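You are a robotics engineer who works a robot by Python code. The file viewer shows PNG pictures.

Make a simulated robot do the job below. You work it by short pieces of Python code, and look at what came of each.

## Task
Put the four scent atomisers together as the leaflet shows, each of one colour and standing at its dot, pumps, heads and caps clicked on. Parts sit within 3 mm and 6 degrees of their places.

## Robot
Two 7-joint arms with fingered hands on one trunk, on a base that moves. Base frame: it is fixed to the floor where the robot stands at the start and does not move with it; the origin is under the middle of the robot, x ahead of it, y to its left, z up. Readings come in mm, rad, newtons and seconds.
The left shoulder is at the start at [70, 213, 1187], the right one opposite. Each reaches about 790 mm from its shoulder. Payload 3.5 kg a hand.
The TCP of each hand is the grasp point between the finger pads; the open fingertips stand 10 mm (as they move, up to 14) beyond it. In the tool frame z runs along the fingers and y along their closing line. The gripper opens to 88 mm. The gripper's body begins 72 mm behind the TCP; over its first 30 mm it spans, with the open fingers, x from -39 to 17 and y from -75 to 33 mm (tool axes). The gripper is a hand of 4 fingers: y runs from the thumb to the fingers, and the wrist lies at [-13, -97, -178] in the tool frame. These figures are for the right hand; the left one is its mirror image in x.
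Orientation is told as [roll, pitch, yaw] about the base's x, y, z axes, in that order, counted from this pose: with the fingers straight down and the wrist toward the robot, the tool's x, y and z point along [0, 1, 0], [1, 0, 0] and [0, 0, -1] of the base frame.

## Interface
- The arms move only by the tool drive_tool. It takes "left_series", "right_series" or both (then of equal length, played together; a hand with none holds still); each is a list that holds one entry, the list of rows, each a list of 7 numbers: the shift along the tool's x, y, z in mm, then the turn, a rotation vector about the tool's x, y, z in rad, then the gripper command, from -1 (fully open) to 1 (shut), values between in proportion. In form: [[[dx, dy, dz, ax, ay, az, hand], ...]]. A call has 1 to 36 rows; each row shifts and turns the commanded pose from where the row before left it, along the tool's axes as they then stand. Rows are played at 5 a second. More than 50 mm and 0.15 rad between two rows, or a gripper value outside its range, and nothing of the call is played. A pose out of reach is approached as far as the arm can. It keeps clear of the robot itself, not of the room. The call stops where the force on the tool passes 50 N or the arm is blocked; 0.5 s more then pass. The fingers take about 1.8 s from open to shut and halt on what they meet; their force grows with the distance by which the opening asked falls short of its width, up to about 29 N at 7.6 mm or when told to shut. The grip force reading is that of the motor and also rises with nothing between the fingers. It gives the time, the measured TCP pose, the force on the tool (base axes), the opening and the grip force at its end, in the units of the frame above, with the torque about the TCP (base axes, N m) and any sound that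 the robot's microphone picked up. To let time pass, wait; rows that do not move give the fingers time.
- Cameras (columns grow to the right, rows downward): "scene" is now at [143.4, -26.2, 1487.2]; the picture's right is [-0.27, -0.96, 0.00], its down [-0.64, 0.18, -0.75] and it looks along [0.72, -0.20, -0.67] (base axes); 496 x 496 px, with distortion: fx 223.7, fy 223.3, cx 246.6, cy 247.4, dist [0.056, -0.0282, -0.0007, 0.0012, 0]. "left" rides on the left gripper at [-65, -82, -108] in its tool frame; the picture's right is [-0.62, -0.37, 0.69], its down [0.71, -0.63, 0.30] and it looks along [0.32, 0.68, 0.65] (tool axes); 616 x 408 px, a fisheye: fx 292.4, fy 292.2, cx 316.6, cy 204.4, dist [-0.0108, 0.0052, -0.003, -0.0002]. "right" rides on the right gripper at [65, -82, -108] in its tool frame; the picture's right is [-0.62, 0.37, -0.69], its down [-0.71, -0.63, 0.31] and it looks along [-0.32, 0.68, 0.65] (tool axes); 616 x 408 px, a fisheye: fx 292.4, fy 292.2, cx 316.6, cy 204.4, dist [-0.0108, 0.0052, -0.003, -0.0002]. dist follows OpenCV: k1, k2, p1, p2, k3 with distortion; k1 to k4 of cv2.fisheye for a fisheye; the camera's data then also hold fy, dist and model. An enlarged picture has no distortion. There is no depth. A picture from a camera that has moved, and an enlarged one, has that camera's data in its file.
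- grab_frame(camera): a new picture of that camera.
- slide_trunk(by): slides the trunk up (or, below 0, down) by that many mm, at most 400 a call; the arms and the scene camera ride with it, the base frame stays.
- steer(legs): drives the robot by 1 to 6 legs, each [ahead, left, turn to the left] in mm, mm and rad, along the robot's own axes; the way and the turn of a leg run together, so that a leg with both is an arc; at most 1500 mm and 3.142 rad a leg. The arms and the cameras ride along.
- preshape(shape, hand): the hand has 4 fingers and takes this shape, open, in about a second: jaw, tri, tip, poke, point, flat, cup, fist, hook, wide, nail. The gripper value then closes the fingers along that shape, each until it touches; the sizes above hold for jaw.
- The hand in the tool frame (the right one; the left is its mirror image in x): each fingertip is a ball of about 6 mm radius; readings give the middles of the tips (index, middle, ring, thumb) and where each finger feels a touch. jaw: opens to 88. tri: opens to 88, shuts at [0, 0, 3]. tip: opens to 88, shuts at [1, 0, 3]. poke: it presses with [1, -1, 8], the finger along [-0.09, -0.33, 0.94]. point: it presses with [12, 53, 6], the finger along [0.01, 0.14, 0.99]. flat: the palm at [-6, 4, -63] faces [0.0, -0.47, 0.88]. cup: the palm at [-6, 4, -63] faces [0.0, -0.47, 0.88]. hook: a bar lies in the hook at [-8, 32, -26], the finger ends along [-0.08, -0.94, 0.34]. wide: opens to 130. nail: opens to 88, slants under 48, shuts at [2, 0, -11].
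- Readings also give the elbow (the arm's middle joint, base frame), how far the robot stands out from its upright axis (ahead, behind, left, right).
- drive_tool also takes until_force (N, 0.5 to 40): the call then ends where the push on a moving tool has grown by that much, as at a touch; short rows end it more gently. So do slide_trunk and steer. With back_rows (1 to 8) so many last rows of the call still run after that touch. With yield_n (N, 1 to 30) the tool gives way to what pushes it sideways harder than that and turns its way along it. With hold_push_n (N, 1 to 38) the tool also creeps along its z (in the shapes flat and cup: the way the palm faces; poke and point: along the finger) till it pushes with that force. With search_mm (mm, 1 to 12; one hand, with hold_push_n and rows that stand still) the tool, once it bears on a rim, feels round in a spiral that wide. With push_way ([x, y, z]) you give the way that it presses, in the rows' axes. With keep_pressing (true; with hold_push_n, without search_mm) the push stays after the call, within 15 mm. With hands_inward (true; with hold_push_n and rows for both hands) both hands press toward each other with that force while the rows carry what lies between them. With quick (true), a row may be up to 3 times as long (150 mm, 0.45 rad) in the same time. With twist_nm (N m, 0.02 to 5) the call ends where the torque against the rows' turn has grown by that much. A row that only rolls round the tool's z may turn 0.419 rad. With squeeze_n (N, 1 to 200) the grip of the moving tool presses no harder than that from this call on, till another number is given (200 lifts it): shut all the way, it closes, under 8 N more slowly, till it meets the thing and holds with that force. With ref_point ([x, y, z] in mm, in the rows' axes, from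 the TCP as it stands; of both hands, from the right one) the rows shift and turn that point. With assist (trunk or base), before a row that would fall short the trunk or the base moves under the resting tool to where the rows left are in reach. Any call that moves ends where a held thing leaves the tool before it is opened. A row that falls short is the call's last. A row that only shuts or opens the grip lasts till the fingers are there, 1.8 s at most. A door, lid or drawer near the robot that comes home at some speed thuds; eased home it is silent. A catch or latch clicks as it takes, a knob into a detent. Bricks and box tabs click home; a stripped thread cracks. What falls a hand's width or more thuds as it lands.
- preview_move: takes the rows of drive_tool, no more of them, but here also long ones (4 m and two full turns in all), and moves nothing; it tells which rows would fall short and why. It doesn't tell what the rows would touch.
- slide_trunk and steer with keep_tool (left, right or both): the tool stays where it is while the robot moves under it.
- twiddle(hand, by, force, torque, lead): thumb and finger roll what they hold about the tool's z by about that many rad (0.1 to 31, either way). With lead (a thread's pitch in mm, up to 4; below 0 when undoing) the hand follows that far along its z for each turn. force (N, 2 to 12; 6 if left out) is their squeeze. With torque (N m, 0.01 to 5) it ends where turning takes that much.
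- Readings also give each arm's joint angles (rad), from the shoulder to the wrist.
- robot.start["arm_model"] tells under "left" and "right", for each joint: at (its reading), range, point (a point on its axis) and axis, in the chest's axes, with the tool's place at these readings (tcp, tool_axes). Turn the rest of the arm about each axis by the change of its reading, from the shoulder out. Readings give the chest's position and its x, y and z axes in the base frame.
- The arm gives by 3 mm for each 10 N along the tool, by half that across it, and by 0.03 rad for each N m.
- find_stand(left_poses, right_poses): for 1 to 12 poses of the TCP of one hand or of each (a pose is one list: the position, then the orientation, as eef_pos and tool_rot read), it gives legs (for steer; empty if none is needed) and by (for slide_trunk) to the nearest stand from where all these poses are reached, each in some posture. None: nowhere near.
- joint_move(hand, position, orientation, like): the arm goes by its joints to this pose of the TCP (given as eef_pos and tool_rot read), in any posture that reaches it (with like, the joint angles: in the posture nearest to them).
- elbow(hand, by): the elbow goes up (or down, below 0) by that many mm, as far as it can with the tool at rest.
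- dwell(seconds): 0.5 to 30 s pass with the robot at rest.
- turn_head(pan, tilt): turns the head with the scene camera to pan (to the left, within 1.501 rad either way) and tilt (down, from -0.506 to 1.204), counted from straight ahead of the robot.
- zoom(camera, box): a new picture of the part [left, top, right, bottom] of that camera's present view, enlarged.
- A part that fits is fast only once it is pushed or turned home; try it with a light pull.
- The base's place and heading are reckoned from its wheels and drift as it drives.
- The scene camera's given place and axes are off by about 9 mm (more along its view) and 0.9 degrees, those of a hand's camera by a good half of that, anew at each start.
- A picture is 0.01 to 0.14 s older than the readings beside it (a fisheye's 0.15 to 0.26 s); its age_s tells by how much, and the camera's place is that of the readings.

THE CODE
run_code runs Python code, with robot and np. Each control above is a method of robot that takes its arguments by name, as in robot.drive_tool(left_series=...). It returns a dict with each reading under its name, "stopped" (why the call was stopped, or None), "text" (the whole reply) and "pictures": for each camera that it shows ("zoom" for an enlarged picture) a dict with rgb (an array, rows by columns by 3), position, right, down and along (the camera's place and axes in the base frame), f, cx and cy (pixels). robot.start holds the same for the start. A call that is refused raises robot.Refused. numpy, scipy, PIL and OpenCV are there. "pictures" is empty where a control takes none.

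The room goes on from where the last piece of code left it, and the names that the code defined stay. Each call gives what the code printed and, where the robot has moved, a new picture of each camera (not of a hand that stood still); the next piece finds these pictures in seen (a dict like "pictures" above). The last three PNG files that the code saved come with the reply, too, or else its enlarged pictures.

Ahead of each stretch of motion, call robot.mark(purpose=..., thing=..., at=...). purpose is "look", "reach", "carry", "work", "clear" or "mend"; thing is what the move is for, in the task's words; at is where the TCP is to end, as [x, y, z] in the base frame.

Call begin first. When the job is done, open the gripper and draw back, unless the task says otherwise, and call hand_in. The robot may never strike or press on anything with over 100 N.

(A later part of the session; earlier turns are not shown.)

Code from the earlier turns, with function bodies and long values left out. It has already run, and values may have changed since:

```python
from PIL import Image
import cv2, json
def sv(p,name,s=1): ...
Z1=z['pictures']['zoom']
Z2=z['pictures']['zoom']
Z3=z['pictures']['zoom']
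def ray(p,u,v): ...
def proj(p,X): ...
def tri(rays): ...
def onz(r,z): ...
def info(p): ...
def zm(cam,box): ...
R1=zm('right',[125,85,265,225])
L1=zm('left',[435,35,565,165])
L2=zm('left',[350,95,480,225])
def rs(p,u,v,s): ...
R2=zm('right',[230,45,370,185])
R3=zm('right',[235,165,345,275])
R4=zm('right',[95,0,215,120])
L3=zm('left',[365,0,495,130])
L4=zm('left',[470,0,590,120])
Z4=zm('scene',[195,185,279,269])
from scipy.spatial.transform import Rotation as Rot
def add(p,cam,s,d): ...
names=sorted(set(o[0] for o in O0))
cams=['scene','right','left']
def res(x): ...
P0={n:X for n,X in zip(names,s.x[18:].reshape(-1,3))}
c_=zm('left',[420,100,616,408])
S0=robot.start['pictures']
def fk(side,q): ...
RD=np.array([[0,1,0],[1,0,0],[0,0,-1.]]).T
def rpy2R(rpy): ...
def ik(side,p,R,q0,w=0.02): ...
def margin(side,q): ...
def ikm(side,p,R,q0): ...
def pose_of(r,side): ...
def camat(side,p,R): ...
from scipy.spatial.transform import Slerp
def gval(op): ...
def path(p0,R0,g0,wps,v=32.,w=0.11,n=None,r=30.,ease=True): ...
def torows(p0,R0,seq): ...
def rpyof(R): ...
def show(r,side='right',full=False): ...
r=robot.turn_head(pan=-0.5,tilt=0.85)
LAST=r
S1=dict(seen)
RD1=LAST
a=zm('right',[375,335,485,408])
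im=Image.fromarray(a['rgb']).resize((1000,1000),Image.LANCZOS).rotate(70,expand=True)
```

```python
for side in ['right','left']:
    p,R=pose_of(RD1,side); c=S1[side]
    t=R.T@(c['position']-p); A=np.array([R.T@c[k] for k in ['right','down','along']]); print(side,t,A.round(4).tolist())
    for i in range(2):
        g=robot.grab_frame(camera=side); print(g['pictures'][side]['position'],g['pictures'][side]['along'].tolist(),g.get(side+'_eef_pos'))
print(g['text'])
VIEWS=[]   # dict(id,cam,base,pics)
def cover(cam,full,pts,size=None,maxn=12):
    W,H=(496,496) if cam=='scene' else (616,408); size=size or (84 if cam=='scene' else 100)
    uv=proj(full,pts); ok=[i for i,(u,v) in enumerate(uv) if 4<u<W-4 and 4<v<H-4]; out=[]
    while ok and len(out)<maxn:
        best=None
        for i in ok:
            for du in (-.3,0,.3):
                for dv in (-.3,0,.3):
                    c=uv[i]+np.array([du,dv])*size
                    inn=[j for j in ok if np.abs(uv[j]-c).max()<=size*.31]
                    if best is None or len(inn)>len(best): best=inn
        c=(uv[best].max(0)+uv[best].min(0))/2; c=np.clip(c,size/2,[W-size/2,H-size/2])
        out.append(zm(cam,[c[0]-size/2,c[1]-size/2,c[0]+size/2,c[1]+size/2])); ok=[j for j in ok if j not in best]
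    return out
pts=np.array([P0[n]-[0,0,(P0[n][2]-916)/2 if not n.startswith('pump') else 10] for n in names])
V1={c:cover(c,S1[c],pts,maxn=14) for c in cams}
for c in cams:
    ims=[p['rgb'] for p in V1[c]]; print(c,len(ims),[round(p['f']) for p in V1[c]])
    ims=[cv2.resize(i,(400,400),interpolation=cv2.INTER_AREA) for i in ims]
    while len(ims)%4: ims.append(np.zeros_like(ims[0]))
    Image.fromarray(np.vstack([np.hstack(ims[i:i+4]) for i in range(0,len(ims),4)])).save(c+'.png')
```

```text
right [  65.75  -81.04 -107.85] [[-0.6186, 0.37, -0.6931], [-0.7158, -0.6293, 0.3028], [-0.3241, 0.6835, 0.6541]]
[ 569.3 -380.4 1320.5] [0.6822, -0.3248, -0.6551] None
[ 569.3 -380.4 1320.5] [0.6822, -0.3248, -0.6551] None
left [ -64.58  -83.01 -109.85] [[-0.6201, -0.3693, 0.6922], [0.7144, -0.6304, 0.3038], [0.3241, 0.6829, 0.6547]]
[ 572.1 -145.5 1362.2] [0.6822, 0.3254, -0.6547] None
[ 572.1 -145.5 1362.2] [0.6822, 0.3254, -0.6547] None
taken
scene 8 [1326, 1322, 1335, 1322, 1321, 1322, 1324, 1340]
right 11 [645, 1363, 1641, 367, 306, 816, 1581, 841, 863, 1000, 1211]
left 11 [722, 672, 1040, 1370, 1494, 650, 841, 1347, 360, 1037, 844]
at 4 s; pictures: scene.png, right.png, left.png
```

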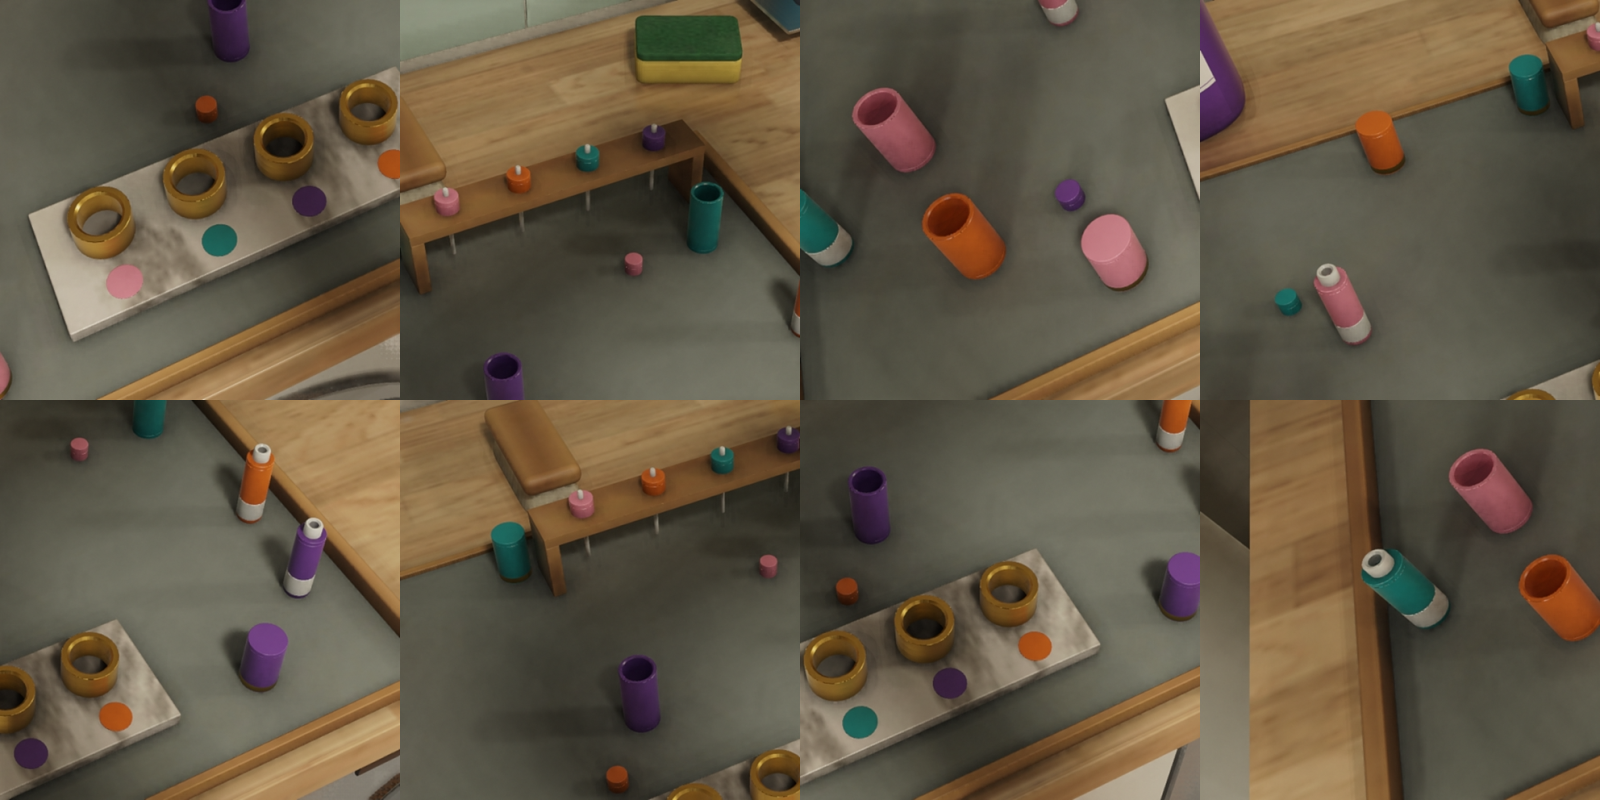

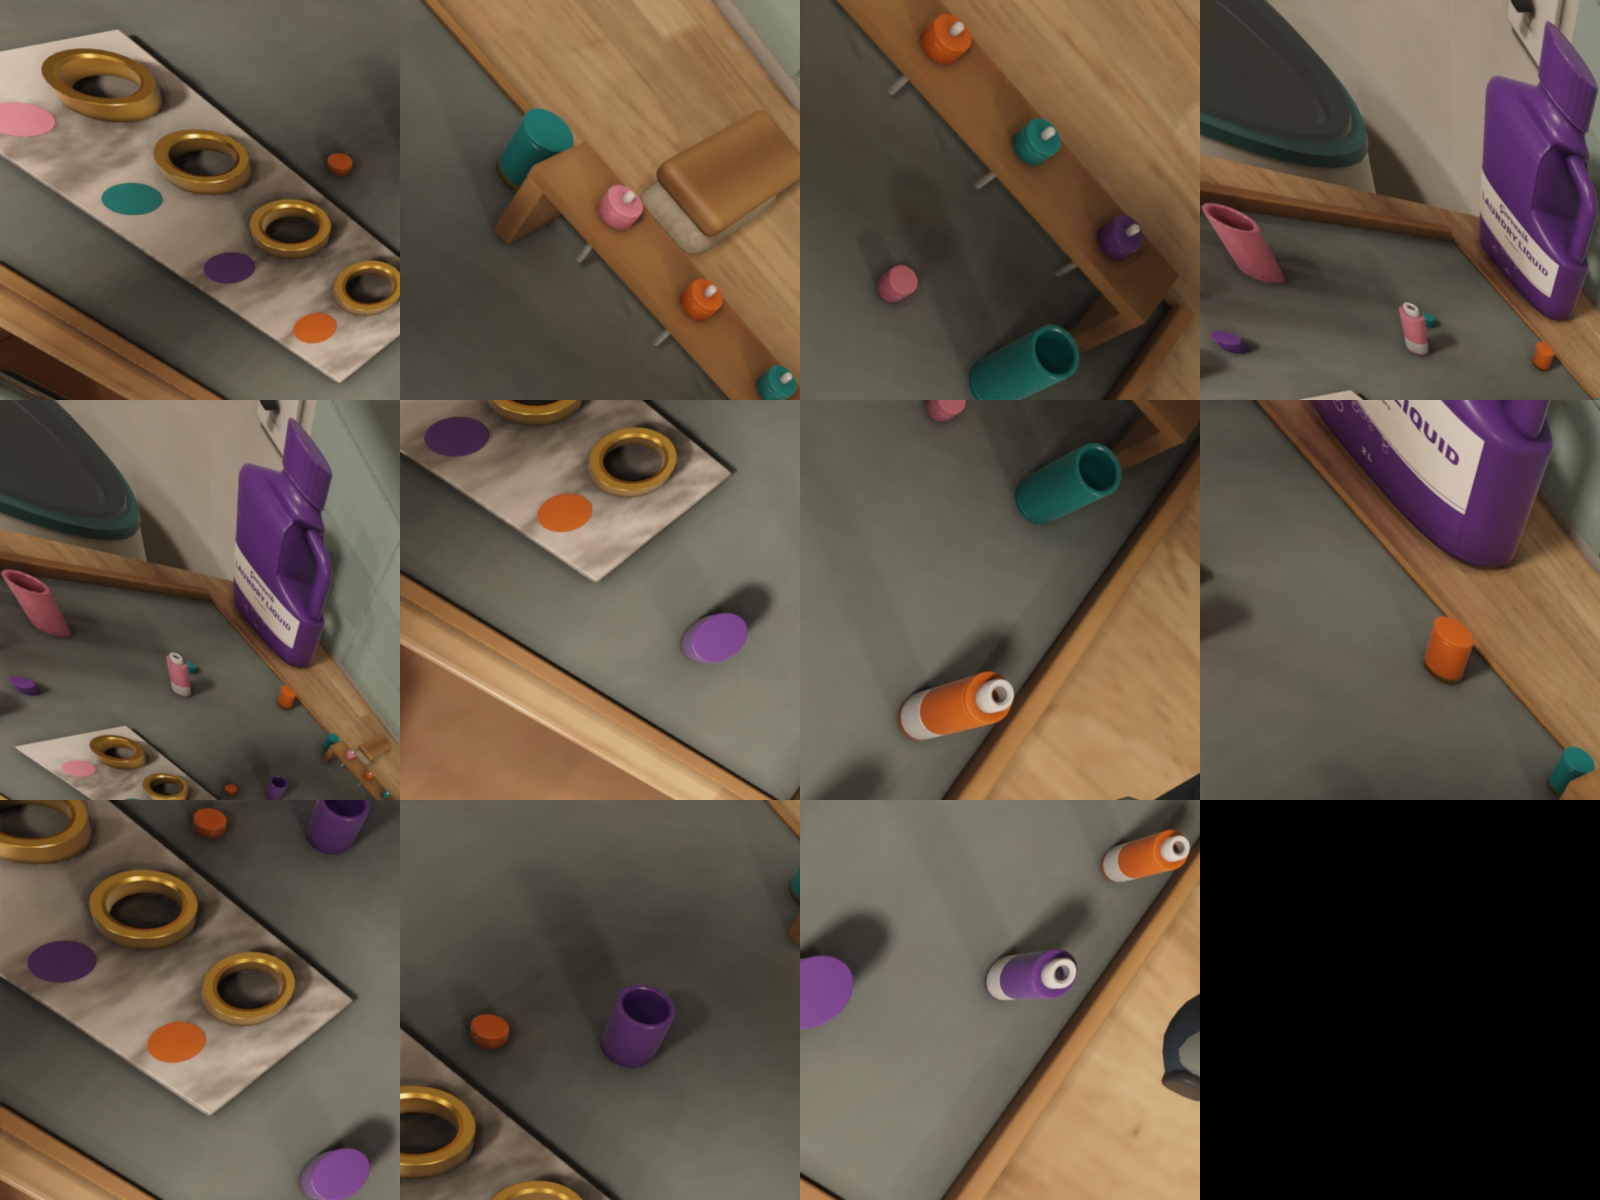

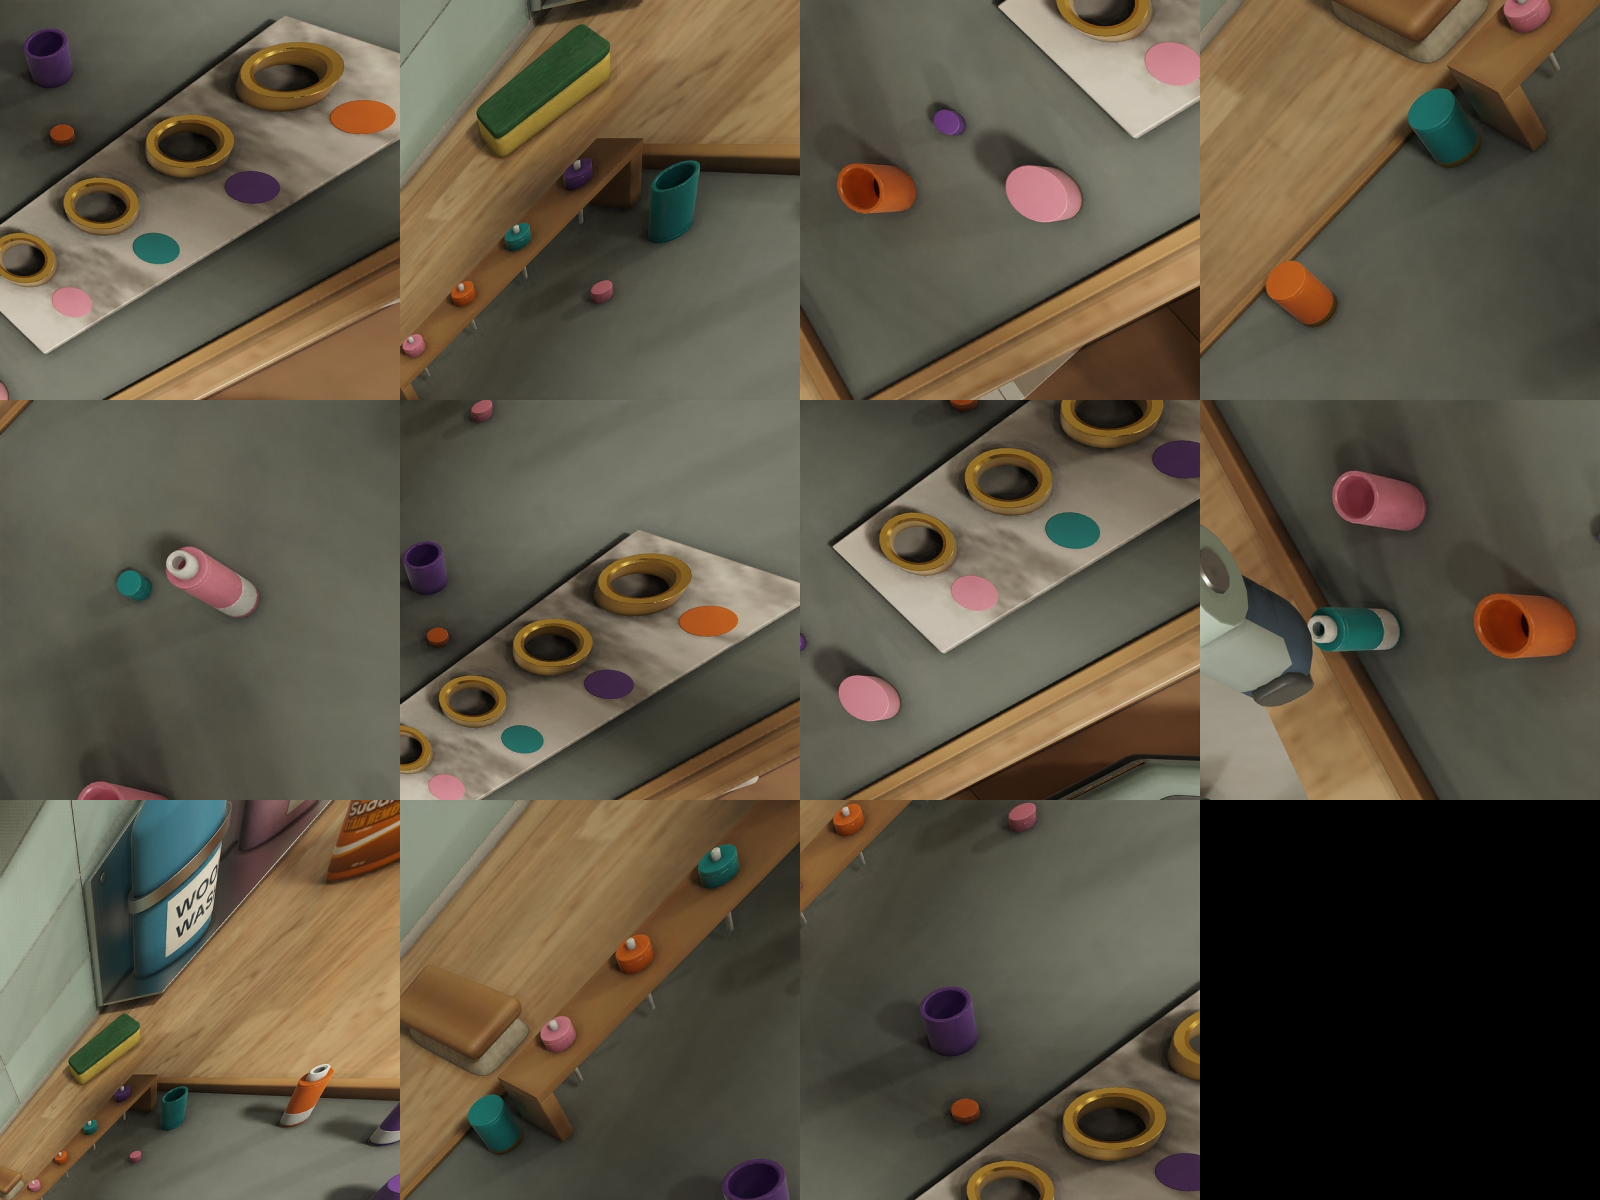

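```python
from scipy.ndimage import map_coordinates, gaussian_filter
import scipy.sparse as sp
CH={'P':[1,-1.3,.3],'T':[-1,.8,.2],'V':[0,-1,1],'O':[1,-.8,-.2],'G':[.5,.5,-1],'W':[.3,.4,.3]}
CH['P']=[1,-1.3,.3]; CH['V']=[.3,-1,.7]
DIM=dict(mat=916.,sl_r=11.3,sl_h=49.,sl_b=0.,vial_r=9.3,vial_h=55.,vial_l=18.,neck_r=4.7,neck_h=64.,cap_r=13.,cap_h=38.,cap_b=4.,head_r=6.,head_h=11.5,head_b=0.,
  pump_r=8.3,pump_h=10.5,rack=972.,stem_r=1.7,stem_h=17.,ring_r=17.5,ring_h=20.5,plate=925.6,dot_r=10.)
# primitives: (kind, h0 key, h1 key, r key, channel)
PR={'sl':[('far','sl_h',None,'sl_r','c'),('near','sl_b',None,'sl_r','c'),('side','sl_b','sl_h','sl_r','c')],
    'vial':[('far','vial_h',None,'vial_r','c'),('near','vial_l',None,'vial_r','c'),('side','vial_l','vial_h','vial_r','c'),('far','neck_h',None,'neck_r','W')],
    'cap':[('far','cap_h',None,'cap_r','c'),('near','cap_b',None,'cap_r','c'),('side','cap_b','cap_h','cap_r','c')],
    'head':[('far','head_h',None,'head_r','c'),('near',0.,None,'head_r','c'),('side',0.,'head_h','head_r','c')],
    'pump':[('far','pump_h',None,'pump_r','c'),('near',0.,None,'pump_r','c'),('side',0.,'pump_h','pump_r','c')],
    'ring':[('far','ring_h',None,'ring_r','G'),('near',0.,None,'ring_r','G'),('side',0.,'ring_h','ring_r','G')],
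    'dot':[('all',0.,None,'dot_r','c')]}
PR['sl'][1]=('near',0.,None,'sl_r','c'); PR['sl'][2]=('side',0.,'sl_h','sl_r','c')
BASEZ={'sl':'mat','vial':'mat','cap':'mat','head':'mat','pump':'rack','ring':'plate','dot':'plate'}
XY={}
for n in names:
    m={'pink':'dotP','teal':'dotT','purple':'dotV','orange':'dotO'}.get(n,n); XY[m]=P0[n][:2].copy()
def dv(k,D=None): return (D or DIM)[k] if isinstance(k,str) else k
def chan(p,ch):
    key='_'+ch
    if key not in p: p[key]=gaussian_filter(p['rgb'].astype(np.float32)@np.array(CH[ch],np.float32),1.0)
    return p[key]
def Rof(p): 
    U,_,Vt=np.linalg.svd(np.array([p['right'],p['down'],p['along']]).T); return U@Vt
def pproj(p,o,R,X):
    c=(X-o)@R; return np.stack([c[:,0]/c[:,2]*p['f']+p['cx'],c[:,1]/c[:,2]*p['f']+p['cy']],1),c[:,2]
def samples(pr,B,a,o,n=24):
    """points on a primitive's outline and the outward directions"""
    kind,k0,k1,kr,_=pr; r=dv(kr); C=B+a*dv(k0)
    w=o-C; wh=w-a*(w@a); dh=np.linalg.norm(wh); e1=wh/max(dh,1e-6); e2=np.cross(a,e1)
    th=np.arccos(min(r/max(dh,1e-6),1.)); above=(w@a)>0
    if kind=='side':
        if dh<r*1.3: return np.zeros((0,3)),np.zeros((0,3)),np.zeros((0,3))
        hs=np.linspace(dv(k0)+1.2,dv(k1)-1.2,n//2); N=np.array([np.cos(th)*e1+s*np.sin(th)*e2 for s in (1,-1) for h in hs])
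        return B+np.tile(hs,2)[:,None]*a+r*N,N,np.tile(a,(len(N),1))
    if kind=='all': t=np.linspace(0,2*np.pi,2*n,endpoint=False)
    elif kind=='far': t=np.linspace(th+.1,2*np.pi-th-.1,n)
    else:
        if th<.3: return np.zeros((0,3)),np.zeros((0,3)),np.zeros((0,3))
        t=np.linspace(-th+.1,th-.1,n)
    N=np.cos(t)[:,None]*e1+np.sin(t)[:,None]*e2
    return C+r*N,N,np.cross(a,N)
def outline(p,o,R,pr,B,a,n=24):
    X,N,T=samples(pr,B,a,o,n)
    if len(X)==0: return np.zeros((0,2)),np.zeros((0,2))
    uv,z=pproj(p,o,R,X); t=pproj(p,o,R,X+T*.05)[0]-uv; nn=np.stack([t[:,1],-t[:,0]],1); nn/=np.linalg.norm(nn,axis=1)[:,None]+1e-12
    nn*=np.sign(((pproj(p,o,R,X+N*.05)[0]-uv)*nn).sum(1))[:,None]
    H,W=p['rgb'].shape[:2]; ok=(z>20)&(uv[:,0]>6)&(uv[:,0]<W-7)&(uv[:,1]>6)&(uv[:,1]<H-7)
    return uv[ok],nn[ok]
def grad(p,ch,uv,nn,ss):
    I=chan(p,ch); q=uv[:,None,:]+ss[None,:,None]*nn[:,None,:]
    f=lambda q: map_coordinates(I,[q[...,1],q[...,0]],order=1,mode='nearest')
    return (f(q-nn[:,None,:])-f(q+nn[:,None,:]))/2
def detect(p,o,R,prs,col,B,a,search=0,w=4.,gmin=2.0,n=24,shift=None):
    ol=[outline(p,o,R,pr,B,a,n) for pr in prs]; chs=[col if pr[4]=='c' else pr[4] for pr in prs]
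    sh=np.zeros(2) if shift is None else np.array(shift,float)
    if sum(len(x[0]) for x in ol)<8: return [],sh
    if search:
        for rad,st in ((search,max(search/10,1.)),(max(search/10,1.),.5)):
            g=np.arange(-rad,rad+.01,st); S=np.array([(x,y) for x in g for y in g])+sh; sc=np.zeros(len(S))
            for (uv,nn),ch in zip(ol,chs):
                if len(uv)==0 or ch=='W': continue
                I=chan(p,ch); q=uv[None]+S[:,None,:]; d=max(st,1.5)*nn[None]
                f=lambda q: map_coordinates(I,[q[...,1],q[...,0]],order=1,mode='nearest')
                sc+=np.clip(f(q-d)-f(q+d),-10,40).sum(1)
            sh=S[np.argmax(sc)]
    out=[]; ss=np.arange(-w,w+.01,.25)
    for pr,(uv,nn),ch in zip(prs,ol,chs):
        if len(uv)==0: continue
        g=grad(p,ch,uv+sh,nn,ss); i=g.argmax(1); gm=g.max(1); ok=(i>0)&(i<len(ss)-1)&(gm>gmin)
        wt=np.clip(g-0.6*gm[:,None],0,None)*(np.abs(ss[None]-ss[i][:,None])<=2.5); s=(wt*ss).sum(1)/(wt.sum(1)+1e-9)
        e=(uv+sh+s[:,None]*nn)[ok]
        if len(e)<4: continue
        d=np.c_[(e[:,0]-p['cx'])/p['f'],(e[:,1]-p['cy'])/p['f'],np.ones(len(e))]; d/=np.linalg.norm(d,axis=1)[:,None]
        out.append(dict(pr=pr,d=d,uv=e,pic=p,sig=max(0.5*d[:,2].mean()**1.5/p['f'],3e-4)))
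    return out,sh
def eres(e,o,R,B,a,D=None):
    kind,k0,k1,kr,_=e['pr']; d=e['d']@R.T; r=dv(kr,D)
    if kind=='side':
        C=B+a*(dv(k0,D)+dv(k1,D))/2; m=np.cross(d,a); m/=np.linalg.norm(m,axis=1)[:,None]
        return (np.abs(m@(o-C))-r)/np.linalg.norm(o-C)
    C=B+a*dv(k0,D); t=((C-o)@a)/(d@a); Q=o+t[:,None]*d-C; q=np.linalg.norm(Q,axis=1); n=Q/q[:,None]
    m=np.cross(d,np.cross(a,n)); m/=np.linalg.norm(m,axis=1)[:,None]
    return (q-r)*np.abs((n*m).sum(1))/np.abs(t)
UP=np.array([0,0,1.])
MOUNT={c:np.zeros(6) for c in cams}; ODO=np.zeros(3)
for i,cn in enumerate(cams):
    R=Rof(S0[cn]); MOUNT[cn]=np.r_[R.T@s_[:3],R.T@s_[3:]] if False else np.zeros(6)
def vpose(v,mount=None,dl=None,odo=None):
    m=MOUNT[v['cam']] if mount is None else mount; dl=v['dl'] if dl is None else dl
    o=v['o']+v['R']@m[:3]+dl[:3]; R=Rot.from_rotvec(dl[3:]).as_matrix()@v['R']@Rot.from_rotvec(m[3:]).as_matrix()
    if v.get('pre'):
        od=ODO if odo is None else odo; Q=Rot.from_rotvec([0,0,od[2]]).as_matrix(); c0=np.array([700,-200,0.])
        o=Q@(o-c0)+c0+[od[0],od[1],0]; R=Q@R
    return o,R
def mkview(cam,pics,pre=False,tag=''):
    return dict(cam=cam,pics=pics,o=np.array(pics[0]['position'],float),R=Rof(pics[0]),dl=np.zeros(6),pre=pre,obs={},tag=tag)
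def objB(n,xy=None,D=None): 
    xy=XY[n] if xy is None else xy; return np.array([xy[0],xy[1],(D or DIM)[BASEZ[n[:-1]]]])
def observe(v,objs,search_mm=0,w=4.):
    o,R=vpose(v)
    for n in objs:
        B=objB(n); C=B+UP*dv(PR[n[:-1]][0][1])/2; best=None
        for p in v['pics']:
            uv,z=pproj(p,o,R,C[None]); W=p['rgb'].shape[1]; cs=z[0]/np.linalg.norm(C-o)
            if z[0]<=0: continue
            mg=min(uv[0].min(),W-uv[0].max()); sc=p['f']/z[0]
            if mg>4*sc:
                score=sc*min(1,mg/(28*sc))**2
                if best is None or score>best[0]: best=(score,p,sc)
        if best is None: continue
        E,sh=detect(best[1],o,R,PR[n[:-1]],n[-1],B,UP,search=search_mm*best[2],w=w)
        if E: v['obs'][n]=E
        else: v['obs'].pop(n,None)
def overlay(v,name,size=500,cols=3,extra=[]):
    o,R=vpose(v); ims=[]
    for p in v['pics']:
        k=size/p['rgb'].shape[1]; im=cv2.resize(p['rgb'],(size,size),interpolation=cv2.INTER_CUBIC if k>1 else cv2.INTER_AREA).copy(); used=False
        for n,E in v['obs'].items():
            for e in E:
                if e['pic'] is not p: continue
                used=True; r=np.abs(eres(e,o,R,objB(n),UP))/e['sig']
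                for (x,y),ri in zip(e['uv'],r): cv2.circle(im,(int(round((x+.5)*k-.5)),int(round((y+.5)*k-.5))),1,(0,255,0) if ri<2.5 else (255,0,0),-1)
        if used: ims.append(im)
    while len(ims)%cols: ims.append(np.zeros_like(ims[0]))
    Image.fromarray(np.vstack([np.hstack(ims[i:i+cols]) for i in range(0,len(ims),cols)])).save(name)
VIEWS=[mkview('scene',[Z1,Z2,Z3,Z4],True),mkview('right',[R1,R2,R3,R4],True),mkview('left',[L1,L2,L3,L4],True)]+[mkview(cn,V1[cn]) for cn in cams]
cc=np.array([[-0.3,4.2,-4.3,-9.4,-3.8,10.9],[2.6,-.9,2.2,4.9,-2.9,-5.],[-2.5,-.6,-.6,-.3,-.6,.8]])
for i,cn in enumerate(cams):
    R=Rof(S0[cn]); MOUNT[cn]=np.r_[R.T@cc[i,:3],R.T@cc[i,3:]/1000]
for v in VIEWS: observe(v,list(XY),search_mm=3 if v['pre'] else 12,w=5)
print([len(v['obs']) for v in VIEWS])
FIXD=set(['sl_b','head_b','stem_r','stem_h'])
def bundle(views,fitdim=True,fitmount=True,nfev=25):
    objs=sorted(set(n for v in views for n in v['obs'])); dk=[k for k in DIM if k not in FIXD] if fitdim else []
    x0=np.r_[np.concatenate([MOUNT[c] for c in cams]),ODO,np.concatenate([v['dl'] for v in views]),[DIM[k] for k in dk],np.concatenate([XY[n] for n in objs])]
    iv=21; idm=iv+6*len(views); io=idm+len(dk); N=len(x0)
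    ps=np.r_[[5,5,7,.009,.009,.009],[3,3,3,.005,.005,.005]*2,[8,8,.01],[.7,.7,.7,.001,.001,.001]*len(views),[5.]*len(dk),[50.]*(2*len(objs))]
    pm=x0.copy(); pm[:idm]=0
    if not fitmount: pm[:18]=x0[:18]; ps[:18]*=1e-3
    def blocks(x,vi):
        v=views[vi]; D=dict(DIM); D.update(zip(dk,x[idm:io])); ci=cams.index(v['cam'])
        o,R=vpose(v,x[6*ci:6*ci+6],x[iv+6*vi:iv+6*vi+6],x[18:21]); out=[];oi=[]
        for n,E in v['obs'].items():
            j=objs.index(n); B=objB(n,x[io+2*j:io+2*j+2],D)
            for e in E: out.append(eres(e,o,R,B,UP,D)/e['sig']); oi+=[j]*len(e['d'])
        return np.concatenate(out),np.array(oi)
    x=x0.copy(); st=np.where(ps<.1,1e-6,1e-3)
    for it in range(nfev):
        H=np.diag(1/ps**2); g=(x-pm)/ps**2; allr=[]
        for vi,v in enumerate(views):
            if not v['obs']: continue
            r,oi=blocks(x,vi); ci=cams.index(v['cam']); J=np.zeros((len(r),N)); allr.append(r)
            for k in list(range(6*ci,6*ci+6))+([18,19,20] if v['pre'] else [])+list(range(iv+6*vi,iv+6*vi+6))+list(range(idm,io)):
                y=x.copy(); y[k]+=st[k]; J[:,k]=(blocks(y,vi)[0]-r)/st[k]
            for a_ in (0,1):
                y=x.copy(); y[io+a_::2]+=1e-3; J[np.arange(len(r)),io+2*oi+a_]=(blocks(y,vi)[0]-r)/1e-3
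            c=max(1.5,1.5*np.median(np.abs(r))); wt=0.12/(1+(r/c)**2)**(1 if it<3 else 1.5)
            H+=J.T@(J*wt[:,None]); g+=J.T@(wt*r)
        dx=-np.linalg.solve(H,g); x+=dx
        if np.abs(dx/st).max()<15: break
    for i,c in enumerate(cams): MOUNT[c]=x[6*i:6*i+6]
    ODO[:]=x[18:21]
    for vi,v in enumerate(views): v['dl']=x[iv+6*vi:iv+6*vi+6]
    DIM.update(zip(dk,map(float,x[idm:io])))
    for j,n in enumerate(objs): XY[n]=x[io+2*j:io+2*j+2]
    sd=np.sqrt(np.diag(np.linalg.inv(H)))
    print('it',it,'med',[round(float(np.median(np.abs(r))),2) for r in allr],'sd mount R',sd[6:9],'sd xy',sd[io:io+2],'sd mat',sd[idm] if dk else 0)
import time; t0=time.time()
bundle(VIEWS,nfev=8)
for k in range(2):
    for v in VIEWS: observe(v,list(XY),w=4)
    bundle(VIEWS,nfev=8)
print(time.time()-t0)
def report(views=None):
    for c in cams: print(c,MOUNT[c][:3],MOUNT[c][3:]*1000)
    print('odo',ODO*[1,1,1000]); print({k:round(x,2) for k,x in DIM.items()})
    for v in (views or VIEWS): print(v['cam'],v['tag'],v['dl'][:3],v['dl'][3:]*1000)
    print({n:XY[n].round(1).tolist() for n in XY})
report()
overlay(VIEWS[3],'a.png'); overlay(VIEWS[4],'b.png'); overlay(VIEWS[5],'c.png')
```

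```text
[28, 27, 28, 28, 25, 26]
it 5 med [0.41, 0.5, 0.31, 0.36, 0.51, 0.37] sd mount R [2.11 1.89 1.82] sd xy [3.12 2.28] sd mat 2.5188861421641797
it 2 med [0.4, 0.49, 0.33, 0.37, 0.51, 0.38] sd mount R [2.11 1.89 1.81] sd xy [3.12 2.28] sd mat 2.518079728347989
it 1 med [0.4, 0.49, 0.33, 0.37, 0.51, 0.38] sd mount R [2.11 1.89 1.81] sd xy [3.12 2.28] sd mat 2.518115944377719
9.034301042556763
scene [-1.77  3.29  1.  ] [  5.03  -6.68 -10.35]
right [ 2.12 -0.84  0.76] [ 0.78 -1.47  8.75]
left [ 0.98  1.38 -1.37] [-1.58  0.8  -0.15]
odo [ 1.53 -1.09 -3.42]
{'mat': 915.24, 'sl_r': 11.88, 'sl_h': 49.98, 'sl_b': 0.0, 'vial_r': 9.06, 'vial_h': 57.26, 'vial_l': 20.48, 'neck_r': 5.25, 'neck_h': 64.92, 'cap_r': 11.88, 'cap_h': 39.69, 'cap_b': 5.63, 'head_r': 6.28, 'head_h': 11.65, 'head_b': 0.0, 'pump_r': 8.27, 'pump_h': 11.6, 'rack': 971.67, 'stem_r': 1.7, 'stem_h': 17.0, 'ring_r': 17.16, 'ring_h': 19.45, 'plate': 925.4, 'dot_r': 9.91}
scene  [ 0.06 -0.08 -0.18] [-0.23 -0.05  0.34]
right  [ 0.36 -0.01  1.  ] [-0.    0.15 -0.18]
left  [-0.4   0.08  1.17] [ 0.92  0.54 -0.4 ]
scene  [-0.03  0.13  0.14] [ 0.15 -0.02 -0.21]
right  [-0.26 -0.04 -0.94] [ 0.29 -0.24 -0.01]
left  [ 0.28 -0.08 -1.18] [-0.92 -0.47  0.44]
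{'capO': [912.3, -146.2], 'capP': [607.3, -80.2], 'capT': [919.1, -257.8], 'capV': [607.0, -428.1], 'headO': [708.8, -248.9], 'headP': [832.3, -424.7], 'headT': [817.3, -58.9], 'headV': [657.0, -65.8], 'dotO': [618.0, -331.1], 'dotP': [622.3, -162.7], 'pumpO': [897.0, -364.2], 'pumpP': [898.3, -309.1], 'pumpT': [895.5, -419.3], 'pumpV': [894.1, -474.4], 'dotV': [619.5, -274.9], 'ringO': [652.3, -332.0], 'ringP': [656.5, -163.5], 'ringT': [655.1, -219.6], 'ringV': [653.7, -275.7], 'slO': [648.3, -16.0], 'slP': [726.4, 6.1], 'slT': [833.8, -485.6], 'slV': [750.2, -284.4], 'dotT': [620.9, -218.8], 'vialO': [722.9, -501.9], 'vialP': [778.0, -91.0], 'vialT': [686.4, 50.8], 'vialV': [652.8, -491.5]}
at 4 s; pictures: a.png, b.png, c.png
```

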